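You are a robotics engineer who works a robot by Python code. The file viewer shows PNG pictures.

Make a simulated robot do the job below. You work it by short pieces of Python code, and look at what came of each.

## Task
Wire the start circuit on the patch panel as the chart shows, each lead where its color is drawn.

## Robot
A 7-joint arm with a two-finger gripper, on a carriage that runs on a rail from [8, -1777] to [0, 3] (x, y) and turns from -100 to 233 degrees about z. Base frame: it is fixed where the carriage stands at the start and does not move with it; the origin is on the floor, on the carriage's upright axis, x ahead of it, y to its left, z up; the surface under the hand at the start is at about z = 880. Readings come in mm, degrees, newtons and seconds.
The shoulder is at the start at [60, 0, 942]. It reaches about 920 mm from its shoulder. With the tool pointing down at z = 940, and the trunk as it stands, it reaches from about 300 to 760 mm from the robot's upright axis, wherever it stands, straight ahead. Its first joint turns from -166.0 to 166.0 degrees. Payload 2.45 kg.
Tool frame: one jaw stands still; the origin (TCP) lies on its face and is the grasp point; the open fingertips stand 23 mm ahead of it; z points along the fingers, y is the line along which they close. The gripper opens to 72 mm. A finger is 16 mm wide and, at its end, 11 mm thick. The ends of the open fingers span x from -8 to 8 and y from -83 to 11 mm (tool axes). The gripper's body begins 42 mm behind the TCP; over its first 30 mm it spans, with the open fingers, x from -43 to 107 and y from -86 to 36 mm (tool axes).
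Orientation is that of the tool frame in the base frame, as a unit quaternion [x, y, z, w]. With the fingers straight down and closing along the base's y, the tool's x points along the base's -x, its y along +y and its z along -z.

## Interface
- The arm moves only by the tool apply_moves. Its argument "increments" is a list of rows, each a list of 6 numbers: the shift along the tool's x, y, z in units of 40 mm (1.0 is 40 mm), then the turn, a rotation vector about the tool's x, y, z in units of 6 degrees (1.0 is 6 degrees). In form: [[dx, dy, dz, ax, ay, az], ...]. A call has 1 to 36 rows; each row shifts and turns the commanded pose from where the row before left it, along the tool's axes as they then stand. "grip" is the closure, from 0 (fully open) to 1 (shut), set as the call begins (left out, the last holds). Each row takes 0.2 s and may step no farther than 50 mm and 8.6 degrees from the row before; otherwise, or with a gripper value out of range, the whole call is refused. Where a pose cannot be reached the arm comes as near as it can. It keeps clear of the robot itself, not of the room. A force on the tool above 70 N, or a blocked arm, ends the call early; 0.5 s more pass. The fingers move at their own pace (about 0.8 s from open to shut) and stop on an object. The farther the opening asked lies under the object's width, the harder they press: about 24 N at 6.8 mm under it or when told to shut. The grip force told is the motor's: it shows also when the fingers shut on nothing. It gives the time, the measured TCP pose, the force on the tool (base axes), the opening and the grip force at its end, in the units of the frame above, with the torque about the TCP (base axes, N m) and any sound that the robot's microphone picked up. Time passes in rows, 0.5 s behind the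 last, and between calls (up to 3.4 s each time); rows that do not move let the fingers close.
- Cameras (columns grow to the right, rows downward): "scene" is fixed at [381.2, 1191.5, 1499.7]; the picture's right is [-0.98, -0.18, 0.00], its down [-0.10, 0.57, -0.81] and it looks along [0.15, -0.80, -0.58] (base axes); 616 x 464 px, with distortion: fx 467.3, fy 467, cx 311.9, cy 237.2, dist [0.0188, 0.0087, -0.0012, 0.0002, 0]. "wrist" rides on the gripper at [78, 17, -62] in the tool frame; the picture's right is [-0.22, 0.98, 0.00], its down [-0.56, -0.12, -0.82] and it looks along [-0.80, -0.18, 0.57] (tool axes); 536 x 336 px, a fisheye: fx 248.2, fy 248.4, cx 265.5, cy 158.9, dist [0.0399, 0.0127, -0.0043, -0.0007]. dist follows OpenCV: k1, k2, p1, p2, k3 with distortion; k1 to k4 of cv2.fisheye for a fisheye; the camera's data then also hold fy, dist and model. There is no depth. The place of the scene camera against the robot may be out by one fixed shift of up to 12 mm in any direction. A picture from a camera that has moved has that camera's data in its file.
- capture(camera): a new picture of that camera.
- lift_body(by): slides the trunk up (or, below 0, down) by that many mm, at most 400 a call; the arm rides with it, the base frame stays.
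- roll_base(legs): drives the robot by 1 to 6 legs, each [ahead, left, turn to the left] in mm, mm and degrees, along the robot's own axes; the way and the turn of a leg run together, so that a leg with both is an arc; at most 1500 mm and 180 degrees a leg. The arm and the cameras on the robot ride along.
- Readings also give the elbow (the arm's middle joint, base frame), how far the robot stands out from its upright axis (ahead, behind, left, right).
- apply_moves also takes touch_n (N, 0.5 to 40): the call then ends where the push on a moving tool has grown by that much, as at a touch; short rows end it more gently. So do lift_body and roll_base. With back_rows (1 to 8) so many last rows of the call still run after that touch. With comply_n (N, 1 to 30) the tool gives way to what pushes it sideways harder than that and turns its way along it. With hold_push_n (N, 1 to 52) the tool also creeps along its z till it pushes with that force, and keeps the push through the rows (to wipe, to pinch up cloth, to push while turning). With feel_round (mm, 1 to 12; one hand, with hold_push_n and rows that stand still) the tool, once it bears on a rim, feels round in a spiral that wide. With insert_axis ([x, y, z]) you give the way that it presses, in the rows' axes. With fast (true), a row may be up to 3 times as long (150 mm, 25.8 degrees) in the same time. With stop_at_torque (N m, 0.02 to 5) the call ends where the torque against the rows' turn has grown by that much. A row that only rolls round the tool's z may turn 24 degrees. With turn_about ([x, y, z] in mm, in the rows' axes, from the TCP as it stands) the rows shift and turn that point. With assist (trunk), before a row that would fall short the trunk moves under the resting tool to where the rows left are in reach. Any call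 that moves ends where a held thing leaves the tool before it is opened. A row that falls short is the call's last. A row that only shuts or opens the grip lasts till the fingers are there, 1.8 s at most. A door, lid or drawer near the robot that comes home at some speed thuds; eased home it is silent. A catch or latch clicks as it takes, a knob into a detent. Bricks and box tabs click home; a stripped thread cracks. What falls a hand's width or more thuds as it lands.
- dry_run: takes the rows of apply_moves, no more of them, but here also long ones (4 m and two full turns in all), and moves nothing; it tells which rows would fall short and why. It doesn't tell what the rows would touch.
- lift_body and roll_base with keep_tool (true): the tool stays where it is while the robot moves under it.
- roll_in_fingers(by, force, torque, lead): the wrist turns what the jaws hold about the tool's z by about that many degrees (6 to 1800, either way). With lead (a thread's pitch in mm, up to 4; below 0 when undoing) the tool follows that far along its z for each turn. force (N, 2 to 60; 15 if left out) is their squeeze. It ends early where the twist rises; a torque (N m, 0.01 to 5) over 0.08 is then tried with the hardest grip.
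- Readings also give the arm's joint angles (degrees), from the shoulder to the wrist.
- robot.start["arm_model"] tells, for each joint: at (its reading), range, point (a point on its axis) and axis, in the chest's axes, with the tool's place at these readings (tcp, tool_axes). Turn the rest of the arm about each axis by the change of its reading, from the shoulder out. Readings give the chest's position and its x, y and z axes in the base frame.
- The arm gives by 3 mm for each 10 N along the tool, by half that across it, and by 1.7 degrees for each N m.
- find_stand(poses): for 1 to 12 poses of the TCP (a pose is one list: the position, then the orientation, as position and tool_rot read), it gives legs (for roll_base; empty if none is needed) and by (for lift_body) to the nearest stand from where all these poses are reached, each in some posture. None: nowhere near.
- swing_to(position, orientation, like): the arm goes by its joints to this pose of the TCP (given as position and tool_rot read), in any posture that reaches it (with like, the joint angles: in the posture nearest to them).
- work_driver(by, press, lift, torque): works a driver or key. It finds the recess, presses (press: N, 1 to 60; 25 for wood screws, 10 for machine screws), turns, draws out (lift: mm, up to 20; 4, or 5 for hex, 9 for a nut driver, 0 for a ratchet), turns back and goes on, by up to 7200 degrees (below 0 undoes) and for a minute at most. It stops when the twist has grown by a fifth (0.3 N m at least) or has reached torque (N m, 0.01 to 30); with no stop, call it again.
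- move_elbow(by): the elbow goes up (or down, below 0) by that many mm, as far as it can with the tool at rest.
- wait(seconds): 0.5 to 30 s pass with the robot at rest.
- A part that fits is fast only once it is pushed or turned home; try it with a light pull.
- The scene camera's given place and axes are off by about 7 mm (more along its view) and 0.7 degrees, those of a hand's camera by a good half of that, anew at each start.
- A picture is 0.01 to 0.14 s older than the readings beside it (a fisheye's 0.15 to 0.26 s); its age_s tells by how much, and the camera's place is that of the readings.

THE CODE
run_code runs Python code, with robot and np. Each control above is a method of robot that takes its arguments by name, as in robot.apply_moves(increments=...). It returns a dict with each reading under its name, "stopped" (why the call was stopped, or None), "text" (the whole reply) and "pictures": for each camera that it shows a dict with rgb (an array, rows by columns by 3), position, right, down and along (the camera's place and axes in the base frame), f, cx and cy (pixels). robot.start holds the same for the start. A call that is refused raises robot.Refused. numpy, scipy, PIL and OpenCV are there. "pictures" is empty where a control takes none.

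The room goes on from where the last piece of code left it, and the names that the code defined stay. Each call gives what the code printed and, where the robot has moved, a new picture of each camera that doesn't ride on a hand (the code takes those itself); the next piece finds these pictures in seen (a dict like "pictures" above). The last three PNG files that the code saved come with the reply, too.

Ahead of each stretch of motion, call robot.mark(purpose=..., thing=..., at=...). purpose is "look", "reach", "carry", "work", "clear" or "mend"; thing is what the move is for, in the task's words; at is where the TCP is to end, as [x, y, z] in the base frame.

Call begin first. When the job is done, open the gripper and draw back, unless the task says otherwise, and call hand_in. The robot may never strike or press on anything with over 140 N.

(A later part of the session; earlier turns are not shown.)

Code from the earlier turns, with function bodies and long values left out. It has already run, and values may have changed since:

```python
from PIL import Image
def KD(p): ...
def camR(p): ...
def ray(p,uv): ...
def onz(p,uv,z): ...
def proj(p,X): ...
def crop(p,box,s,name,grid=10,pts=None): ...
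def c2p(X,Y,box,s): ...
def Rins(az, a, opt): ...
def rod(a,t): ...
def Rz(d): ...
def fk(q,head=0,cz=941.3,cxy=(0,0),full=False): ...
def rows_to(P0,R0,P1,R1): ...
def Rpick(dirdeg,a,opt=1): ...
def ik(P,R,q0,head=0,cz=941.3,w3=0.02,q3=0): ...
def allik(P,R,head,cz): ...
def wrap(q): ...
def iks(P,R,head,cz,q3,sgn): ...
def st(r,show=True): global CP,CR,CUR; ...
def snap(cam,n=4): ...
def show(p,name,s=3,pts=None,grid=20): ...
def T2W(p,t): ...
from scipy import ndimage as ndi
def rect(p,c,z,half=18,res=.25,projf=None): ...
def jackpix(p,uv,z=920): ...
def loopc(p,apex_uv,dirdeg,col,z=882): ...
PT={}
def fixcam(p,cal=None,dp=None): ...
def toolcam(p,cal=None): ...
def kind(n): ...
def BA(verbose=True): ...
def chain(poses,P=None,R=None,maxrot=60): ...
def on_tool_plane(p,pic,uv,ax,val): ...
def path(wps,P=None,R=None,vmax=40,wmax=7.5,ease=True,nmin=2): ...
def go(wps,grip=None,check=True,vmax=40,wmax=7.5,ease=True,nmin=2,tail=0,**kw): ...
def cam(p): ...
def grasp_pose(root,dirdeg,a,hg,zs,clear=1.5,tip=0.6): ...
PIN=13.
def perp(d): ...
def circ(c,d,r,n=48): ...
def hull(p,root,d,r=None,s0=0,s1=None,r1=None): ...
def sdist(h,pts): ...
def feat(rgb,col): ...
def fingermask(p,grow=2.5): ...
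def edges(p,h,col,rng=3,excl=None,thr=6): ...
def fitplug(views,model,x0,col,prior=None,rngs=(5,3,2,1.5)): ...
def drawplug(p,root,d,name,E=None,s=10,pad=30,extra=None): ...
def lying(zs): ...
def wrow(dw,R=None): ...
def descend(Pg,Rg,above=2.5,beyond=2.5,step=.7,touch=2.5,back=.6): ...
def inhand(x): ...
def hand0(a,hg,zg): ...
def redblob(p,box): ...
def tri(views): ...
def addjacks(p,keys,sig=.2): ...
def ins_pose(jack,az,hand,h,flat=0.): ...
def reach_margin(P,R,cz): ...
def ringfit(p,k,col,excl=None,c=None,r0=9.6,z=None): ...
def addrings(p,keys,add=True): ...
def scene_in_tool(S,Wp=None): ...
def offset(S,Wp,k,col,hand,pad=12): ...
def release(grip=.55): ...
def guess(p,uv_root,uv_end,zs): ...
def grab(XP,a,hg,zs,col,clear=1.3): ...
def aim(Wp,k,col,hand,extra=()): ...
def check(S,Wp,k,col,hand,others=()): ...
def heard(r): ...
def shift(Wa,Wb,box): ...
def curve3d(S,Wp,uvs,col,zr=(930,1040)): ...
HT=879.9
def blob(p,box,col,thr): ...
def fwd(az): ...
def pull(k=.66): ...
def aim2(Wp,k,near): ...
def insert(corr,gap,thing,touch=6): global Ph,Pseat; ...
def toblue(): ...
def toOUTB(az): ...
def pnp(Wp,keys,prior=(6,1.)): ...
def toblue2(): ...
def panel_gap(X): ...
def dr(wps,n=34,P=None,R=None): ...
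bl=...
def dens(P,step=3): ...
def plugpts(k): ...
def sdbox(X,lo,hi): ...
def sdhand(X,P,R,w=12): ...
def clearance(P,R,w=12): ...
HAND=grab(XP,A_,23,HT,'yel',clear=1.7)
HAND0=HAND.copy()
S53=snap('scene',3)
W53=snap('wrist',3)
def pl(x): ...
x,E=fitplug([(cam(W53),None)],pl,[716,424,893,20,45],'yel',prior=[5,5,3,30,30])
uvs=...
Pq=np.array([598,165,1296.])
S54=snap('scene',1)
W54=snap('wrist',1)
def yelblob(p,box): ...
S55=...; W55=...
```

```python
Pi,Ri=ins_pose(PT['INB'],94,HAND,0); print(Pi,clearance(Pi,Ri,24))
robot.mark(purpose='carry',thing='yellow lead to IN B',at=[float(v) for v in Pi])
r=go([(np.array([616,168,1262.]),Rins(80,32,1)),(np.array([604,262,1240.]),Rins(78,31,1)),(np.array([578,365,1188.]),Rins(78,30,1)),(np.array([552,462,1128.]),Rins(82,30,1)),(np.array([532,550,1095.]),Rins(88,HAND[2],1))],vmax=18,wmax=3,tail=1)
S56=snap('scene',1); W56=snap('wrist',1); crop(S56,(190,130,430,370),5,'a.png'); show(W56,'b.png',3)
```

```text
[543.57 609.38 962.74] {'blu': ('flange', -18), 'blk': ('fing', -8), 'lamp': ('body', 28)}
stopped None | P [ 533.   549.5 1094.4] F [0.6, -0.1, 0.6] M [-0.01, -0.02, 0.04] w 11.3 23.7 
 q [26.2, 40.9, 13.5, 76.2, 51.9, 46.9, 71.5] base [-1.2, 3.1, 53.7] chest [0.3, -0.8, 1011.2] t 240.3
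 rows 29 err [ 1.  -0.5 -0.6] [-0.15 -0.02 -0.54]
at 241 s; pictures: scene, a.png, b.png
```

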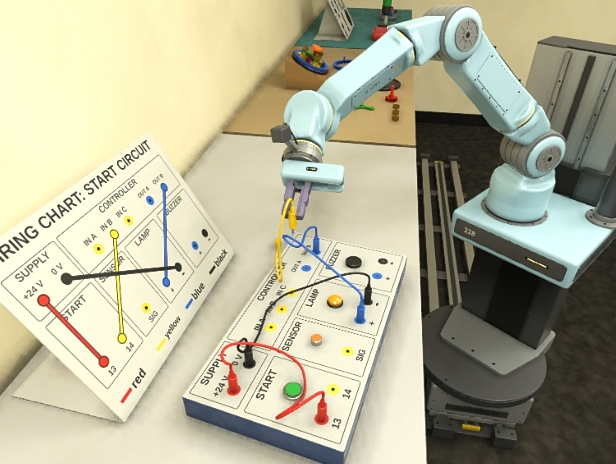

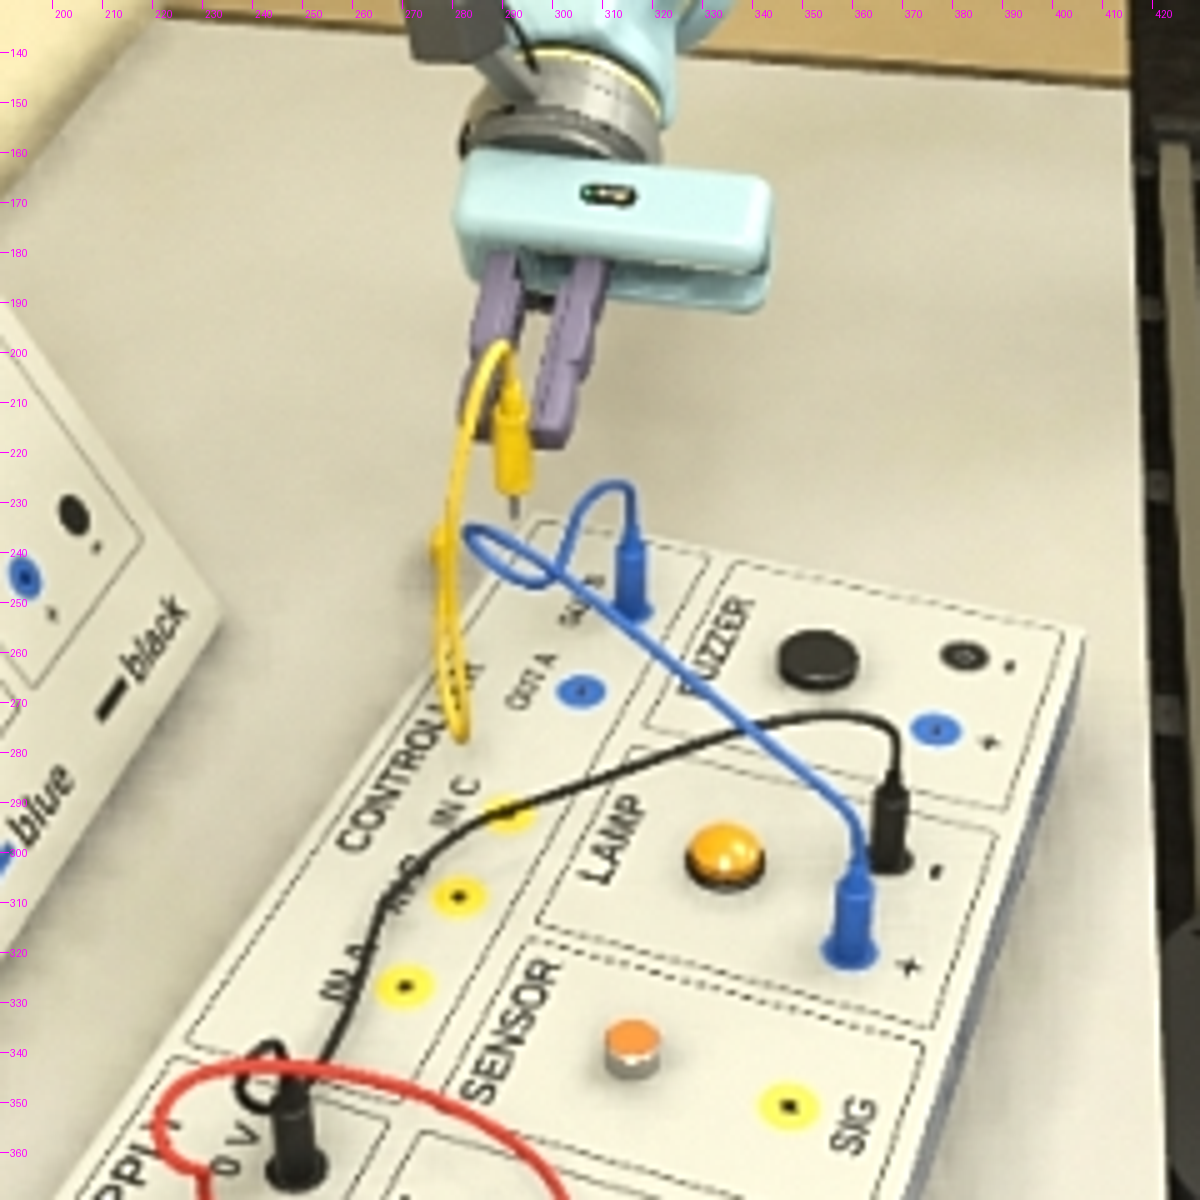

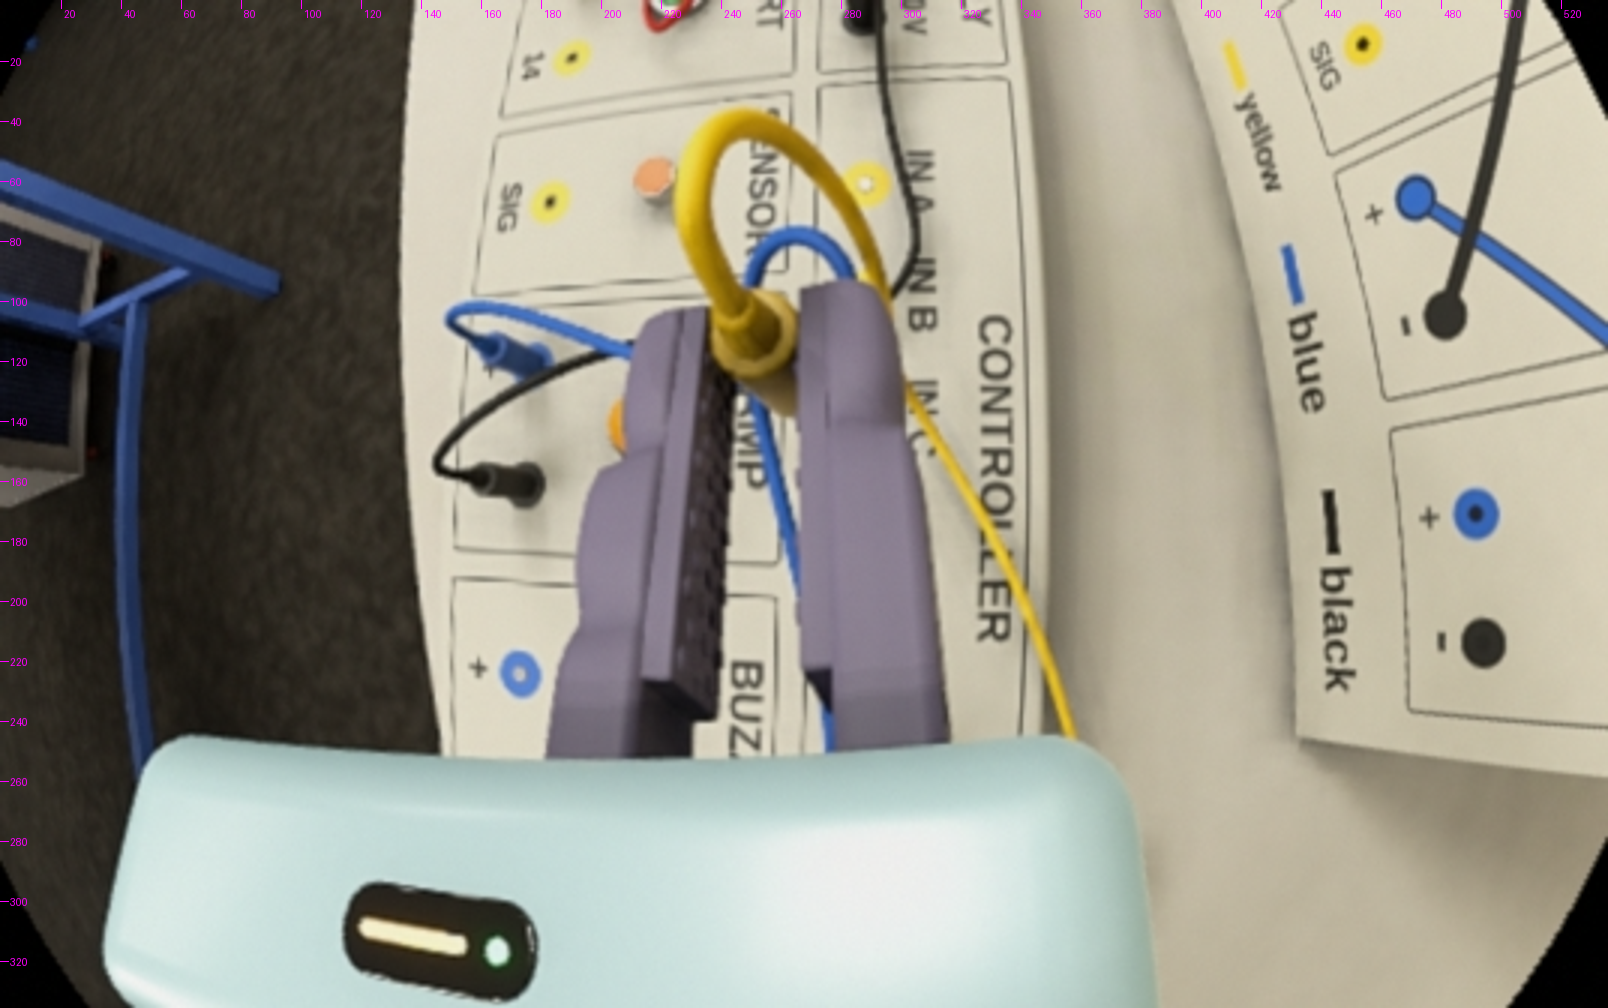

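```python
S57=snap('scene',4); W57=snap('wrist',4); box=(255,190,335,290); crop(S57,box,12,'a.png'); crop(W57,(200,20,370,260),5,'b.png')
print(onz(cam(S57),(277,240),HT+6))
box=(190,215,430,445)
print('blue'); curve3d(S57,W57,[c2p(*p,box,5) for p in bl],'blu',zr=(932,1075))
```

```text
[606.65 369.26 885.9 ]
blue
[362. 298.] [[401.0, 634.0, 984.0]]
[358. 288.] []
[350. 280.] [[424.0, 614.0, 1000.0], [423.0, 623.0, 1008.0]]
[340. 272.] [[442.0, 603.0, 1006.0], [441.0, 616.0, 1017.0]]
[330. 265.] [[458.0, 607.0, 1022.0]]
[320. 258.] [[477.0, 594.0, 1026.0]]
[310. 250.] []
[300. 242.] [[515.0, 568.0, 1032.0]]
[290. 236.] [[527.0, 593.0, 1060.0]]
[283. 236.] [[538.0, 590.0, 1060.0]]
[288. 244.] [[527.0, 599.0, 1051.0]]
[296. 246.] []
[302. 238.] [[515.0, 543.0, 1024.0]]
[306. 230.] [[516.0, 498.0, 1012.0]]
[313. 226.] []
at 241 s; pictures: a.png, b.png
```

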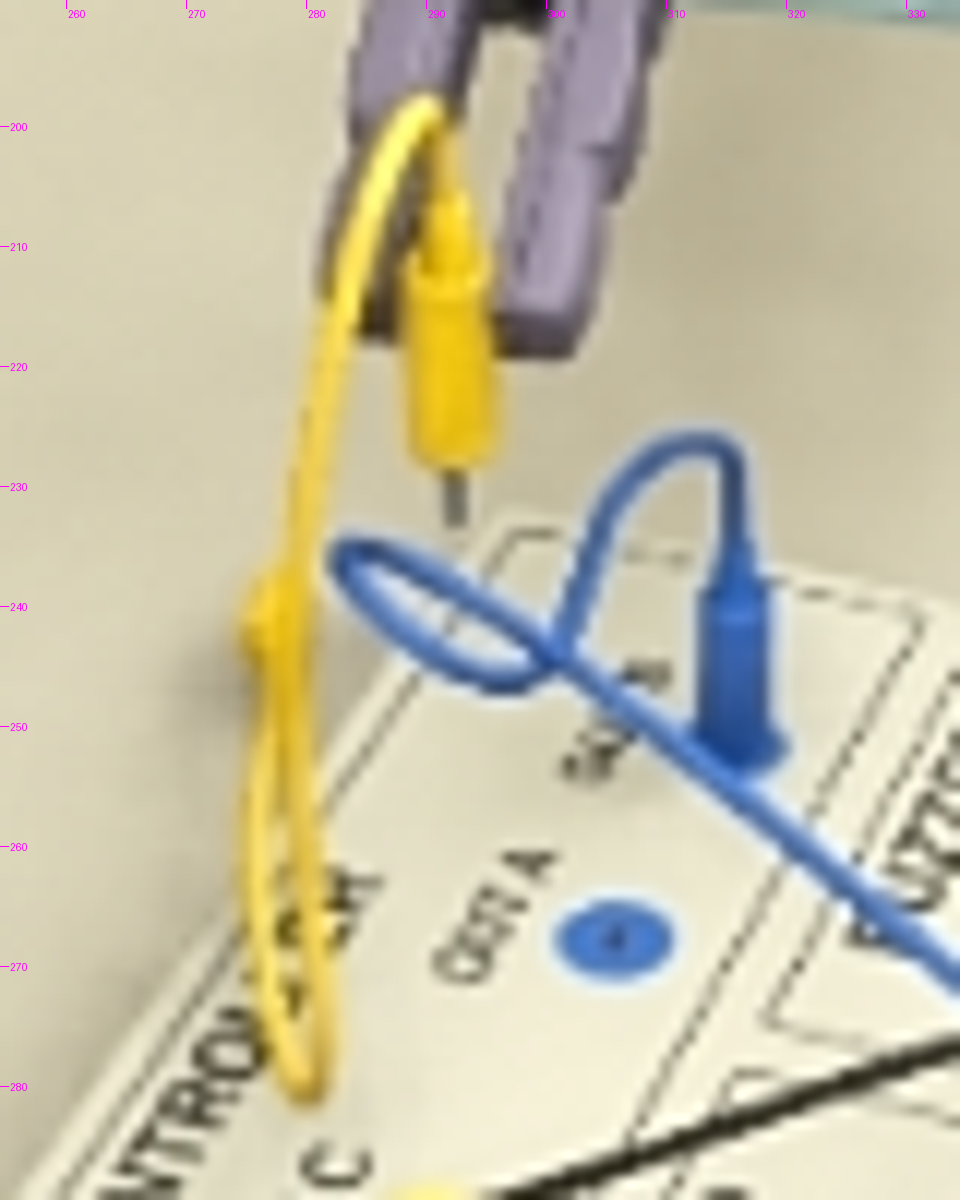

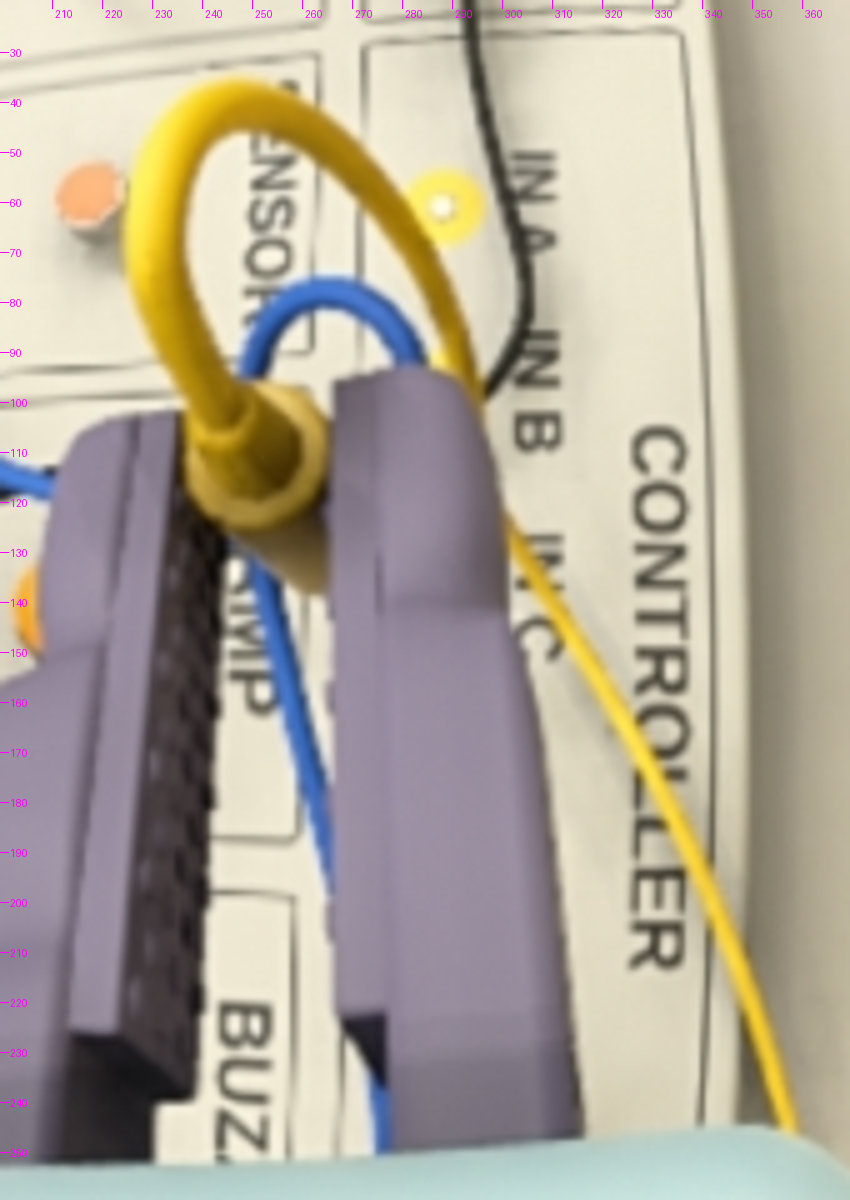

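```python
HAND,E=fitplug([(toolcam(W57),fingermask(W57,1.5))],inhand,HAND0,'yel',prior=[.7,.7,1.5,.3]); drawplug(toolcam(W57),*inhand(HAND),'a.png',E[0])
q,Pt,Rt=pnp(W57,['INA','SIG','14','B+'])
root,d=inhand(HAND); drawplug(cam(S57),Pt+Rt@root,Rt@d,'b.png',None,pad=8); print('tip',Pt+Rt@(root+PIN*d))
```

```text
fit [-20.71  30.59  22.26  -8.1 ] r 4.71 sd [1.23 1.1  1.05 0.35 0.14] n [33] rms px 0.72
INA [ 0.83 -0.3 ] 9.28 36 | SIG [0.59 0.03] 9.32 41 | 14 [ 0.76 -0.11] 9.3 37 | B+ [-0.03 -0.26] 8.85 43 | 
true-read [-0.66 -0.77  0.48] [ 0.15 -0.13  0.18] sd [2.1  1.29 1.01 0.25 0.58 0.2 ] res 0.048486352785118925
tip [ 524.97  563.78 1048.85]
at 241 s; pictures: a.png, b.png
```

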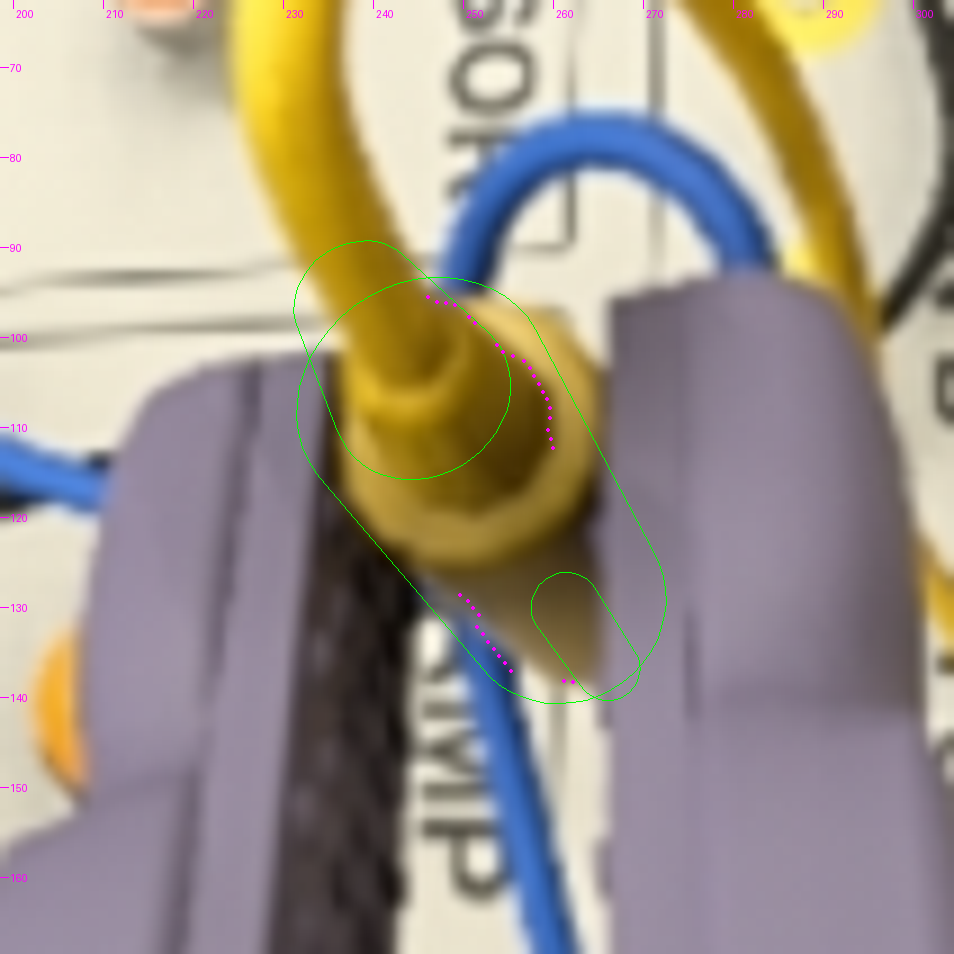

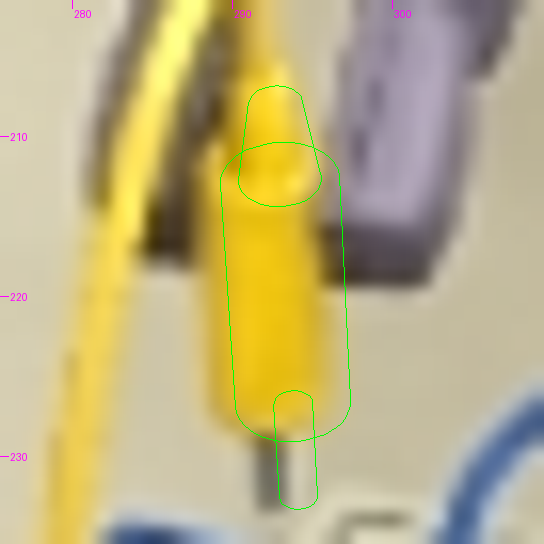

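```python
HAND=HAND0.copy()
ims=[drawplug(toolcam(w),*inhand(HAND),None,None,pad=12).resize((600,600)) for w in (W53,W55,W57)]
im=Image.new('RGB',(1800,600)); [im.paste(a,(600*i,0)) for i,a in enumerate(ims)]; im.save('a.png')
root,d=inhand(HAND); drawplug(cam(S57),Pt+Rt@root,Rt@d,'b.png',None,pad=8); print('tip',Pt+Rt@(root+PIN*d))
```

```text
tip [ 527.27  566.46 1048.96]
at 241 s; pictures: a.png, b.png
```

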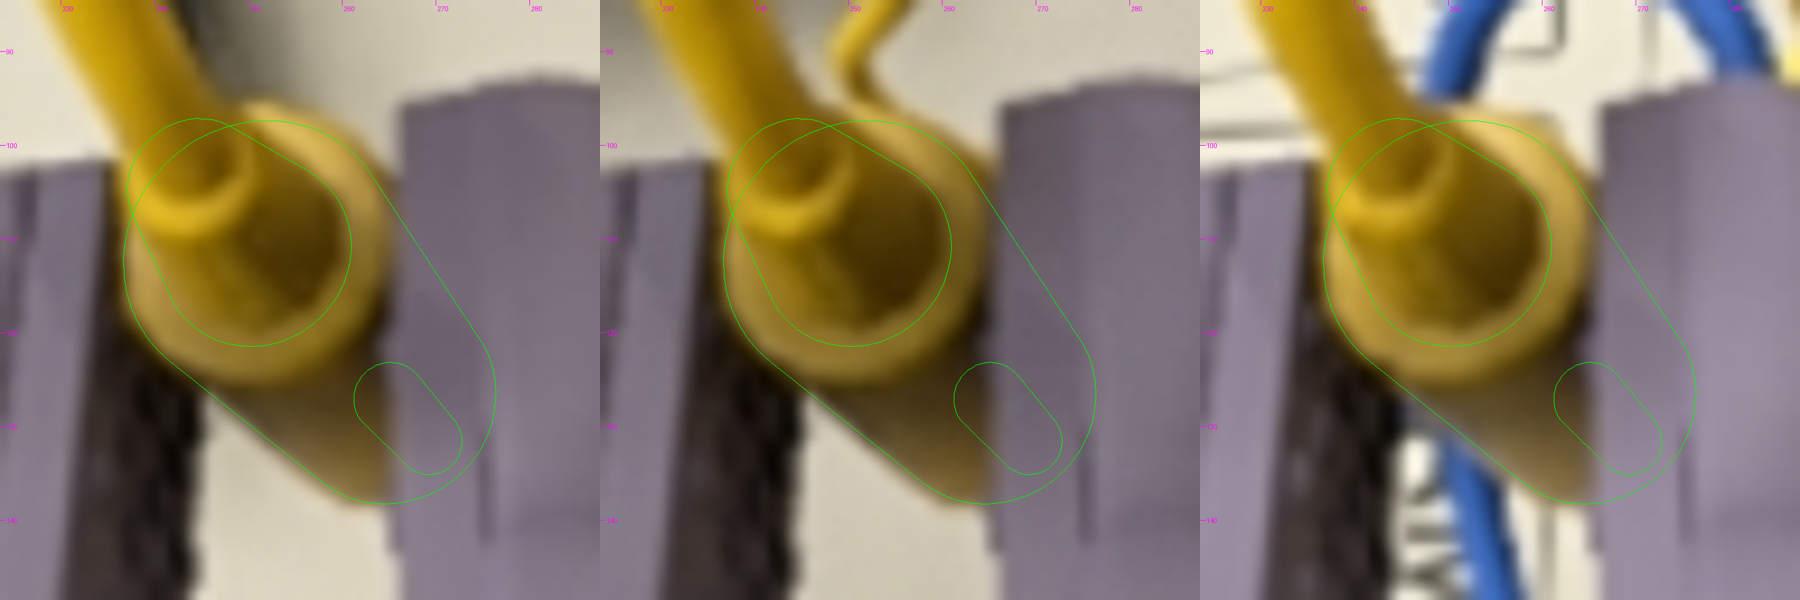

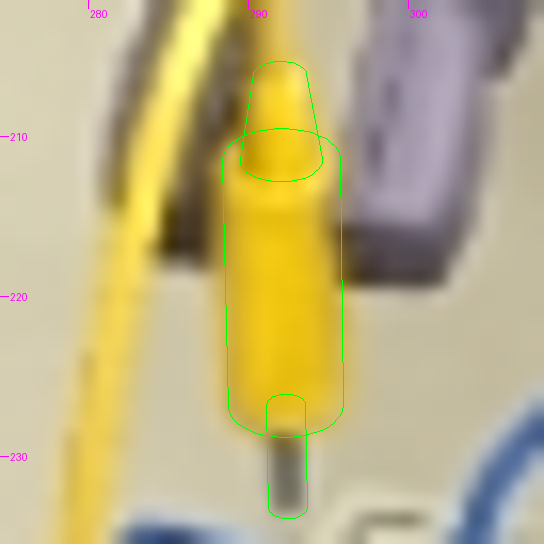

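```python
HAND=np.array([-19.98,31.47,29.0,-5.9])
Pi,Ri=ins_pose(PT['INB'],94,HAND,0)
robot.mark(purpose='carry',thing='yellow lead to IN B',at=[float(v) for v in Pi])
r=go([(np.array([535,558,1114.]),Rins(89,29.3,1)),(np.array([542,600,1116.]),Rins(93,29,1)),(Pi+[0,6,120],Ri),(Pi+[0,2,65],Ri),(Pi+[.5,0,28],Ri)],vmax=16,wmax=3,tail=1)
S58=snap('scene',2); W58=snap('wrist',2); crop(S58,(200,180,400,370),6,'a.png'); show(W58,'b.png',3)
```

```text
stopped None | P [545.  609.1 991.4] F [0.5, 0.4, 0.4] M [0.04, 0.02, 0.04] w 11.3 23.6 
 q [23.4, 56.8, 16.1, 63.9, 50.2, 48.3, 65.3] base [-1.2, 3.1, 53.7] chest [0.3, -0.9, 1011.2] t 244.5
 rows 15 err [0.92 0.06 0.83] [0.32 0.23 0.26]
at 245 s; pictures: scene, a.png, b.png
```

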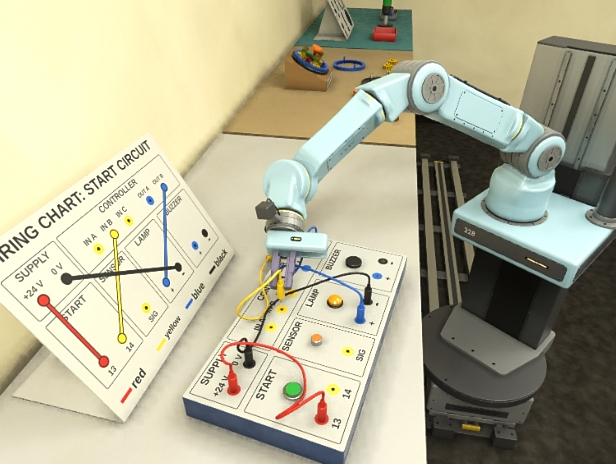

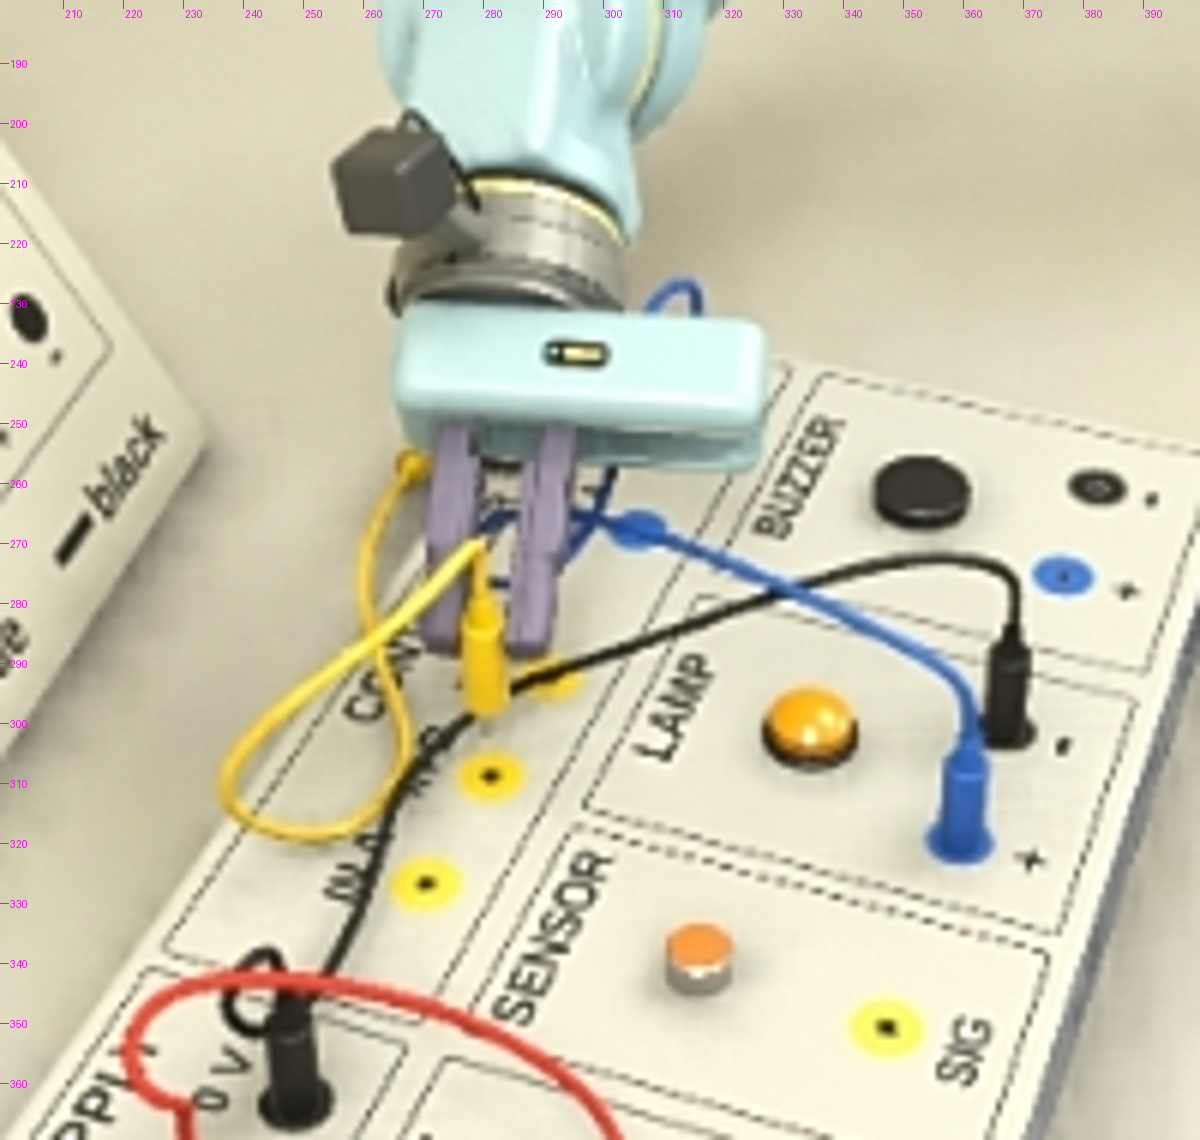

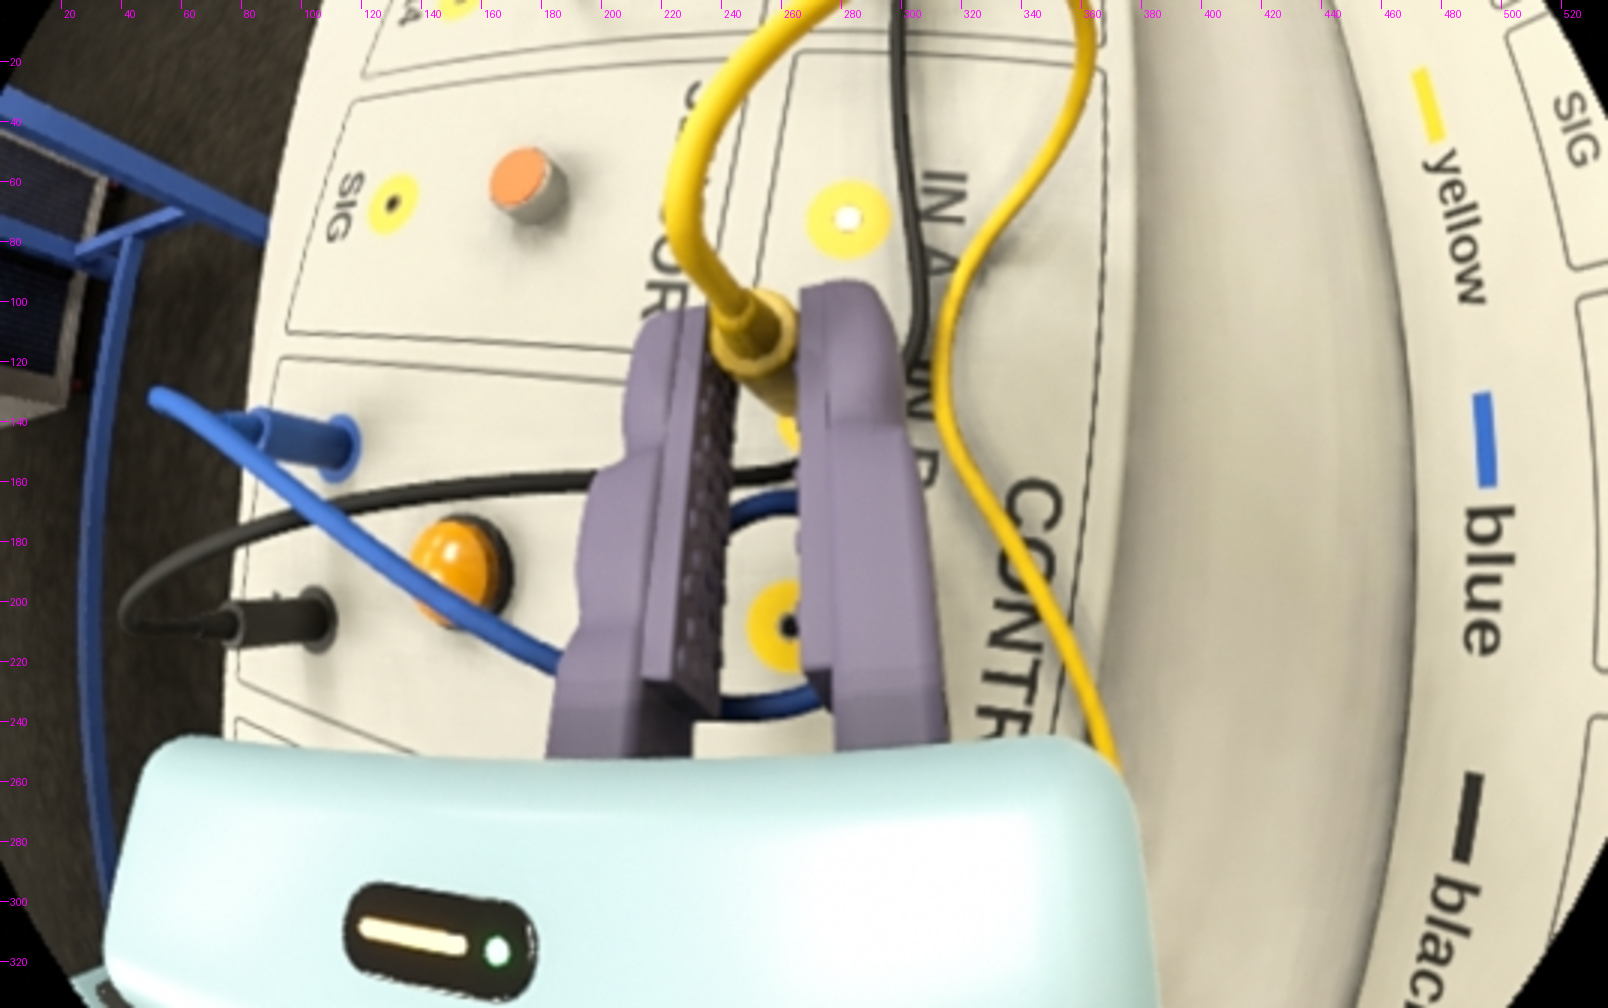

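```python
S58=snap('scene',6); W58=snap('wrist',4)
q,Pt,Rt=pnp(W58,['INA','SIG','INC','INB'])
root,d=inhand(HAND); tip=Pt+Rt@(root+PIN*d); print('tip-jack pnp',tip-PT['INB'],Rt@d)
off=check(S58,W58,'INB','yel',HAND,others=['INA','INC'])
crop(S58,(245,235,295,295),18,'a.png')
print([onz(cam(S58),(267.5,257),z).round() for z in (886,895,905,915,925)])
```

```text
INA [1.13 0.04] 9.53 85 | SIG [1.07 0.22] 9.35 56 | INC [ 1.22 -0.11] 9.41 42 | INB [ 1.1  -0.11] 9.3 11 | 
true-read [-0.63  0.36  0.17] [-0.29  0.06  0.03] sd [0.53 1.03 0.72 0.82 0.37 0.13] res 0.09759302963971095
tip-jack pnp [ 0.47  0.41 16.05] [-0.01  0.   -1.  ]
INB [ 1.16 -0.15  0.  ] 9.3 13
INA [1.13 0.04 0.  ] 9.54 85
INC [ 1.24 -0.1   0.  ] 9.41 44
tip-jack [ 0.46  0.22 16.11] axis [-0.    0.01 -1.  ]
[array([612., 434., 886.]), array([609., 445., 895.]), array([605., 457., 905.]), array([602., 470., 915.]), array([598., 482., 925.])]
at 245 s; pictures: b.png, a.png
```

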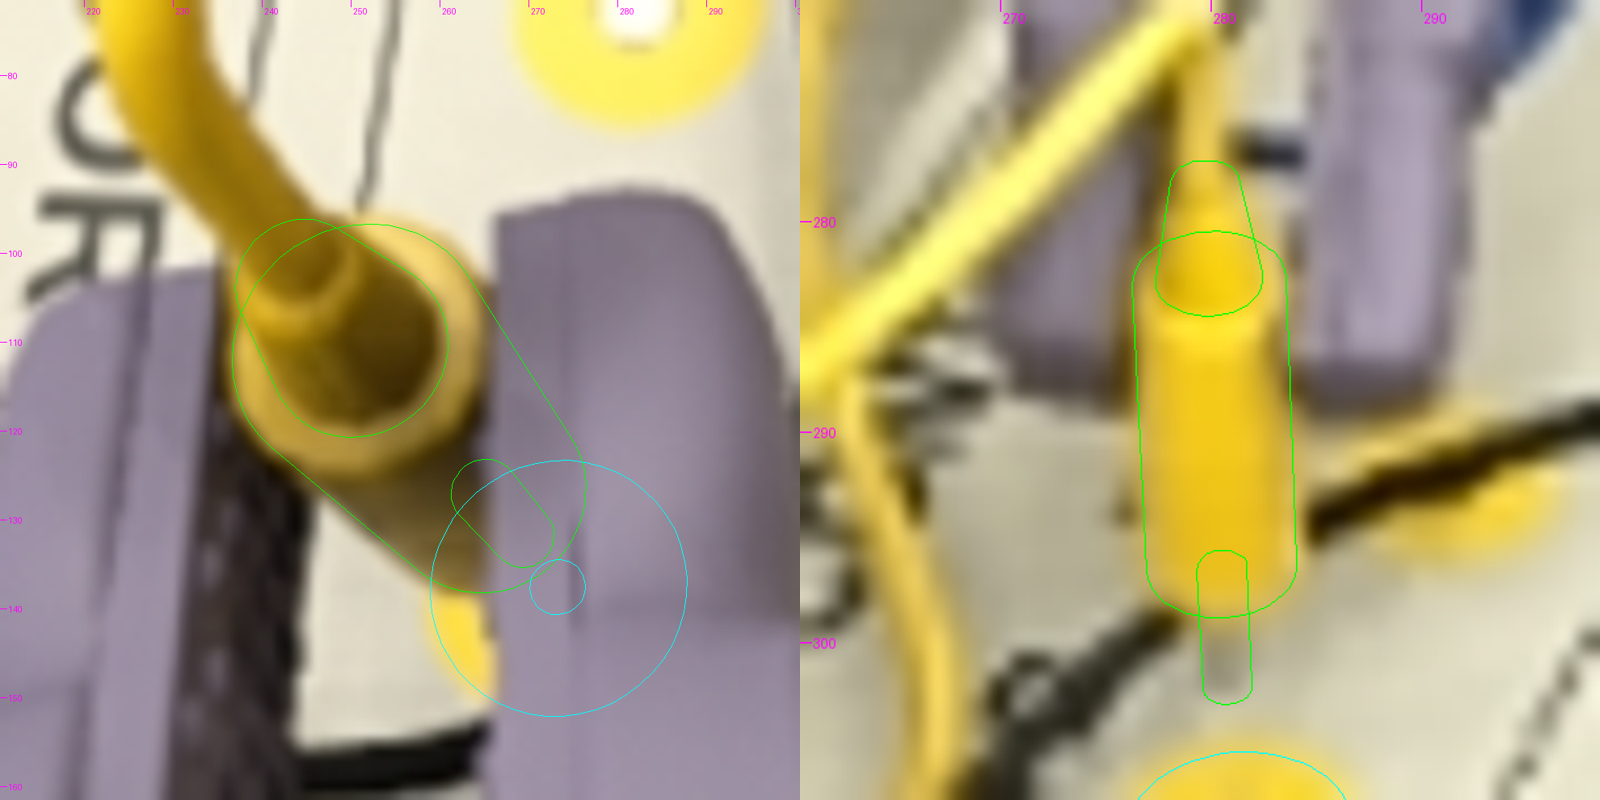

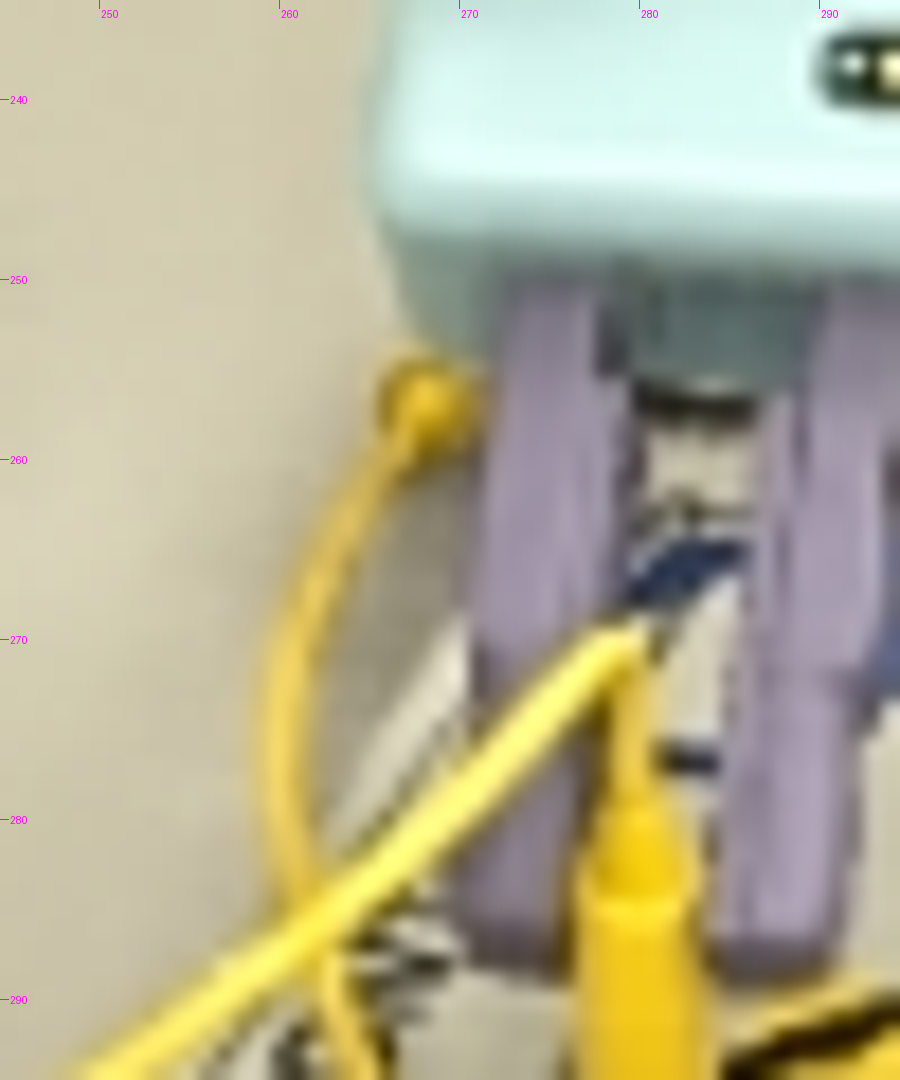

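```python
r=st(robot.apply_moves(increments=[wrow([-.12,-.08,-3.])]*4))
S59=snap('scene',4); W59=snap('wrist',4)
q,Pt,Rt=pnp(W59,['INA','SIG','INC','INB'])
root,d=inhand(HAND); tip=Pt+Rt@(root+PIN*d); print('tip-jack pnp',tip-PT['INB'],Rt@d)
off=check(S59,W59,'INB','yel',HAND,others=['INA','INC'])
```

```text
stopped None | P [542.9 608.5 980. ] F [-0.4, -0.8, 1.0] M [0.01, 0.03, 0.01] w 11.3 23.9 
 q [23.7, 57.6, 16.8, 64.7, 51.3, 47.3, 63.8] base [-1.2, 3.1, 53.7] chest [0.2, -0.9, 1011.2] t 245.9
INA [-0.14 -0.18] 9.53 89 | SIG [-0.67  0.16] 9.39 58 | INC [ 0.07 -0.54] 9.52 38 | INB [-0.5   1.01] 9.85 18 | 
true-read [0.33 0.94 0.19] [-0.52  0.1   0.04] sd [0.51 0.95 0.73 0.89 0.39 0.14] res 0.15541790081215368
tip-jack pnp [-0.7   0.2   4.61] [-0.01 -0.   -1.  ]
INB [0.08 0.87 0.  ] 10.31 22
INA [-0.14 -0.18  0.  ] 9.53 89
INC [ 0.09 -0.57  0.  ] 9.54 52
tip-jack [-0.67 -0.22  4.83] axis [-0.    0.01 -1.  ]
at 246 s; pictures: scene, b.png
```

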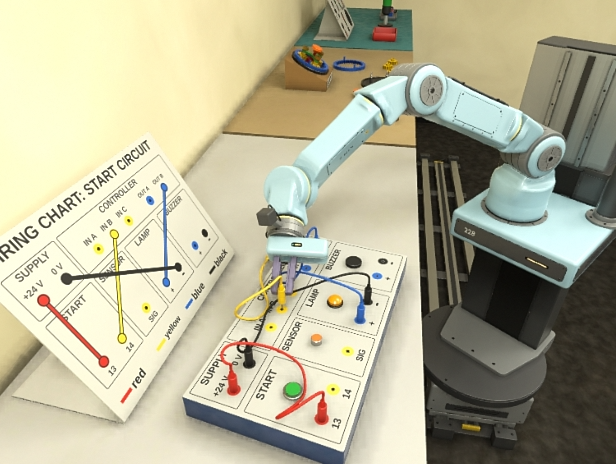

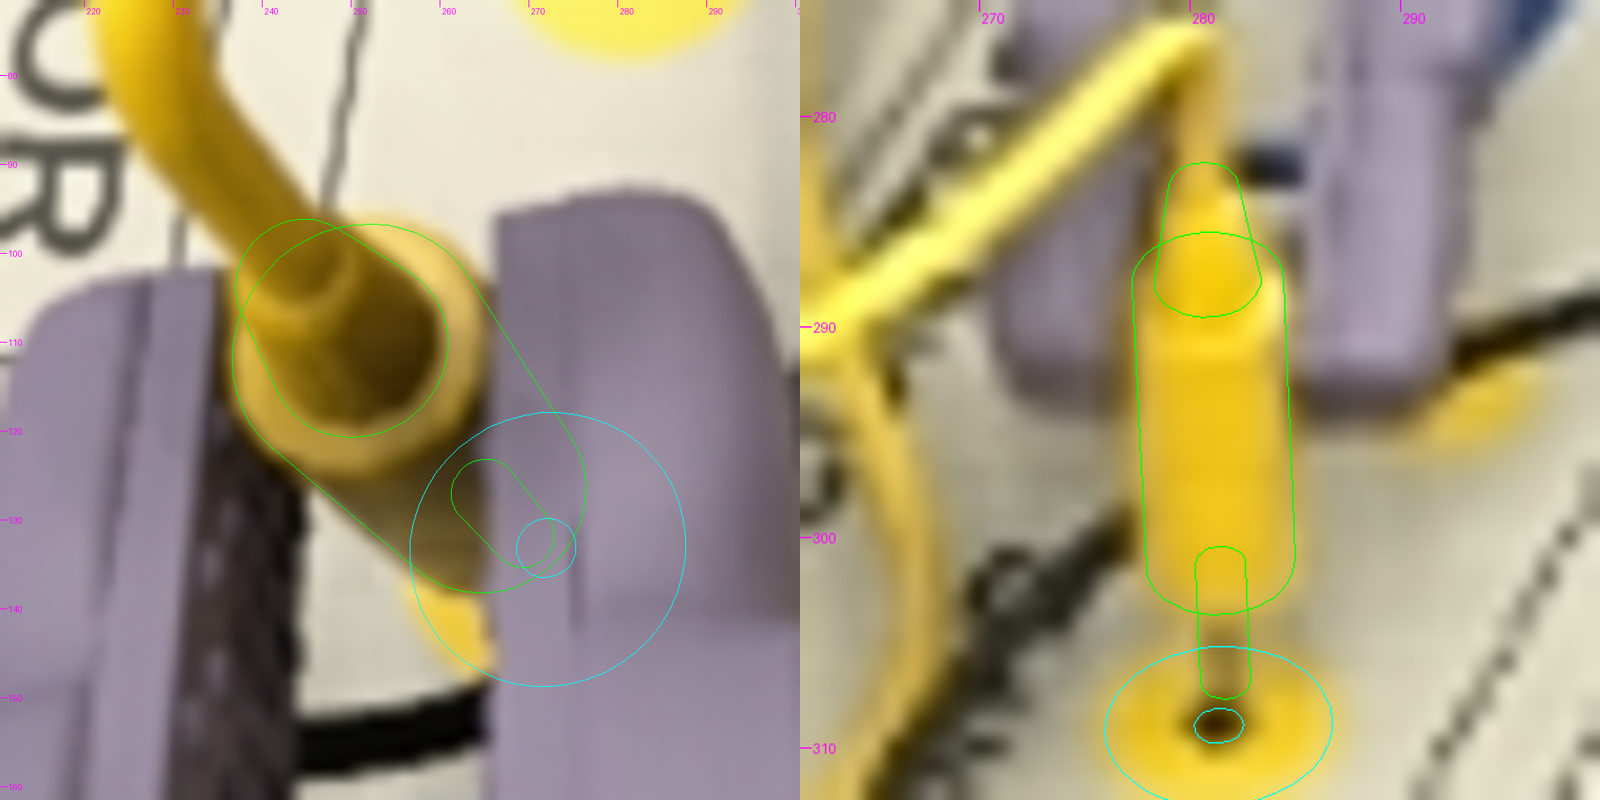

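```python
ok=insert([0.7,0.0],4.7,'yellow lead into IN B')
print(ok)
if ok: Wb=pull(.5)
```

```text
stopped None | P [544.2 608.1 968.7] F [1.0, 0.2, 3.5] M [0.02, -0.01, 0.02] w 11.3 23.5 
 q [24.7, 58.8, 18.8, 64.8, 50.9, 45.9, 63.2] base [-1.2, 3.1, 53.7] chest [0.1, -1.1, 1010.8] t 248.6
depth 6.6 []
stopped None | P [544.9 608.1 962.3] F [0.5, 1.6, 19.7] M [0.33, 0.11, -0.01] w 11.3 23.8 
 q [25.4, 59.8, 20.0, 65.1, 52.2, 45.2, 61.2] base [-1.2, 3.1, 53.7] chest [-0.9, -0.6, 1010.8] t 250.8
depth 13.0 ['heard: snap']
True
stopped None | P [544.7 608.6 962.3] F [-3.5, -0.1, -2.4] M [0.0, 0.1, 0.02] w 11.3 23.4 
 q [24.5, 59.3, 18.4, 64.6, 50.6, 46.0, 63.2] base [-1.2, 3.1, 53.7] chest [-0.7, -0.1, 1010.3] t 252.8
rise 0.0 k 0.5248868778280543 []
stopped None | P [544.7 608.6 962.3] F [-3.0, -0.8, -3.8] M [-0.03, 0.07, 0.03] w 11.3 24.2 
 q [24.4, 59.3, 18.3, 64.6, 50.5, 46.0, 63.3] base [-1.2, 3.1, 53.7] chest [-0.6, -0.0, 1010.4] t 253.5
rise 0.0 []
at 254 s; pictures: scene, a.png
```

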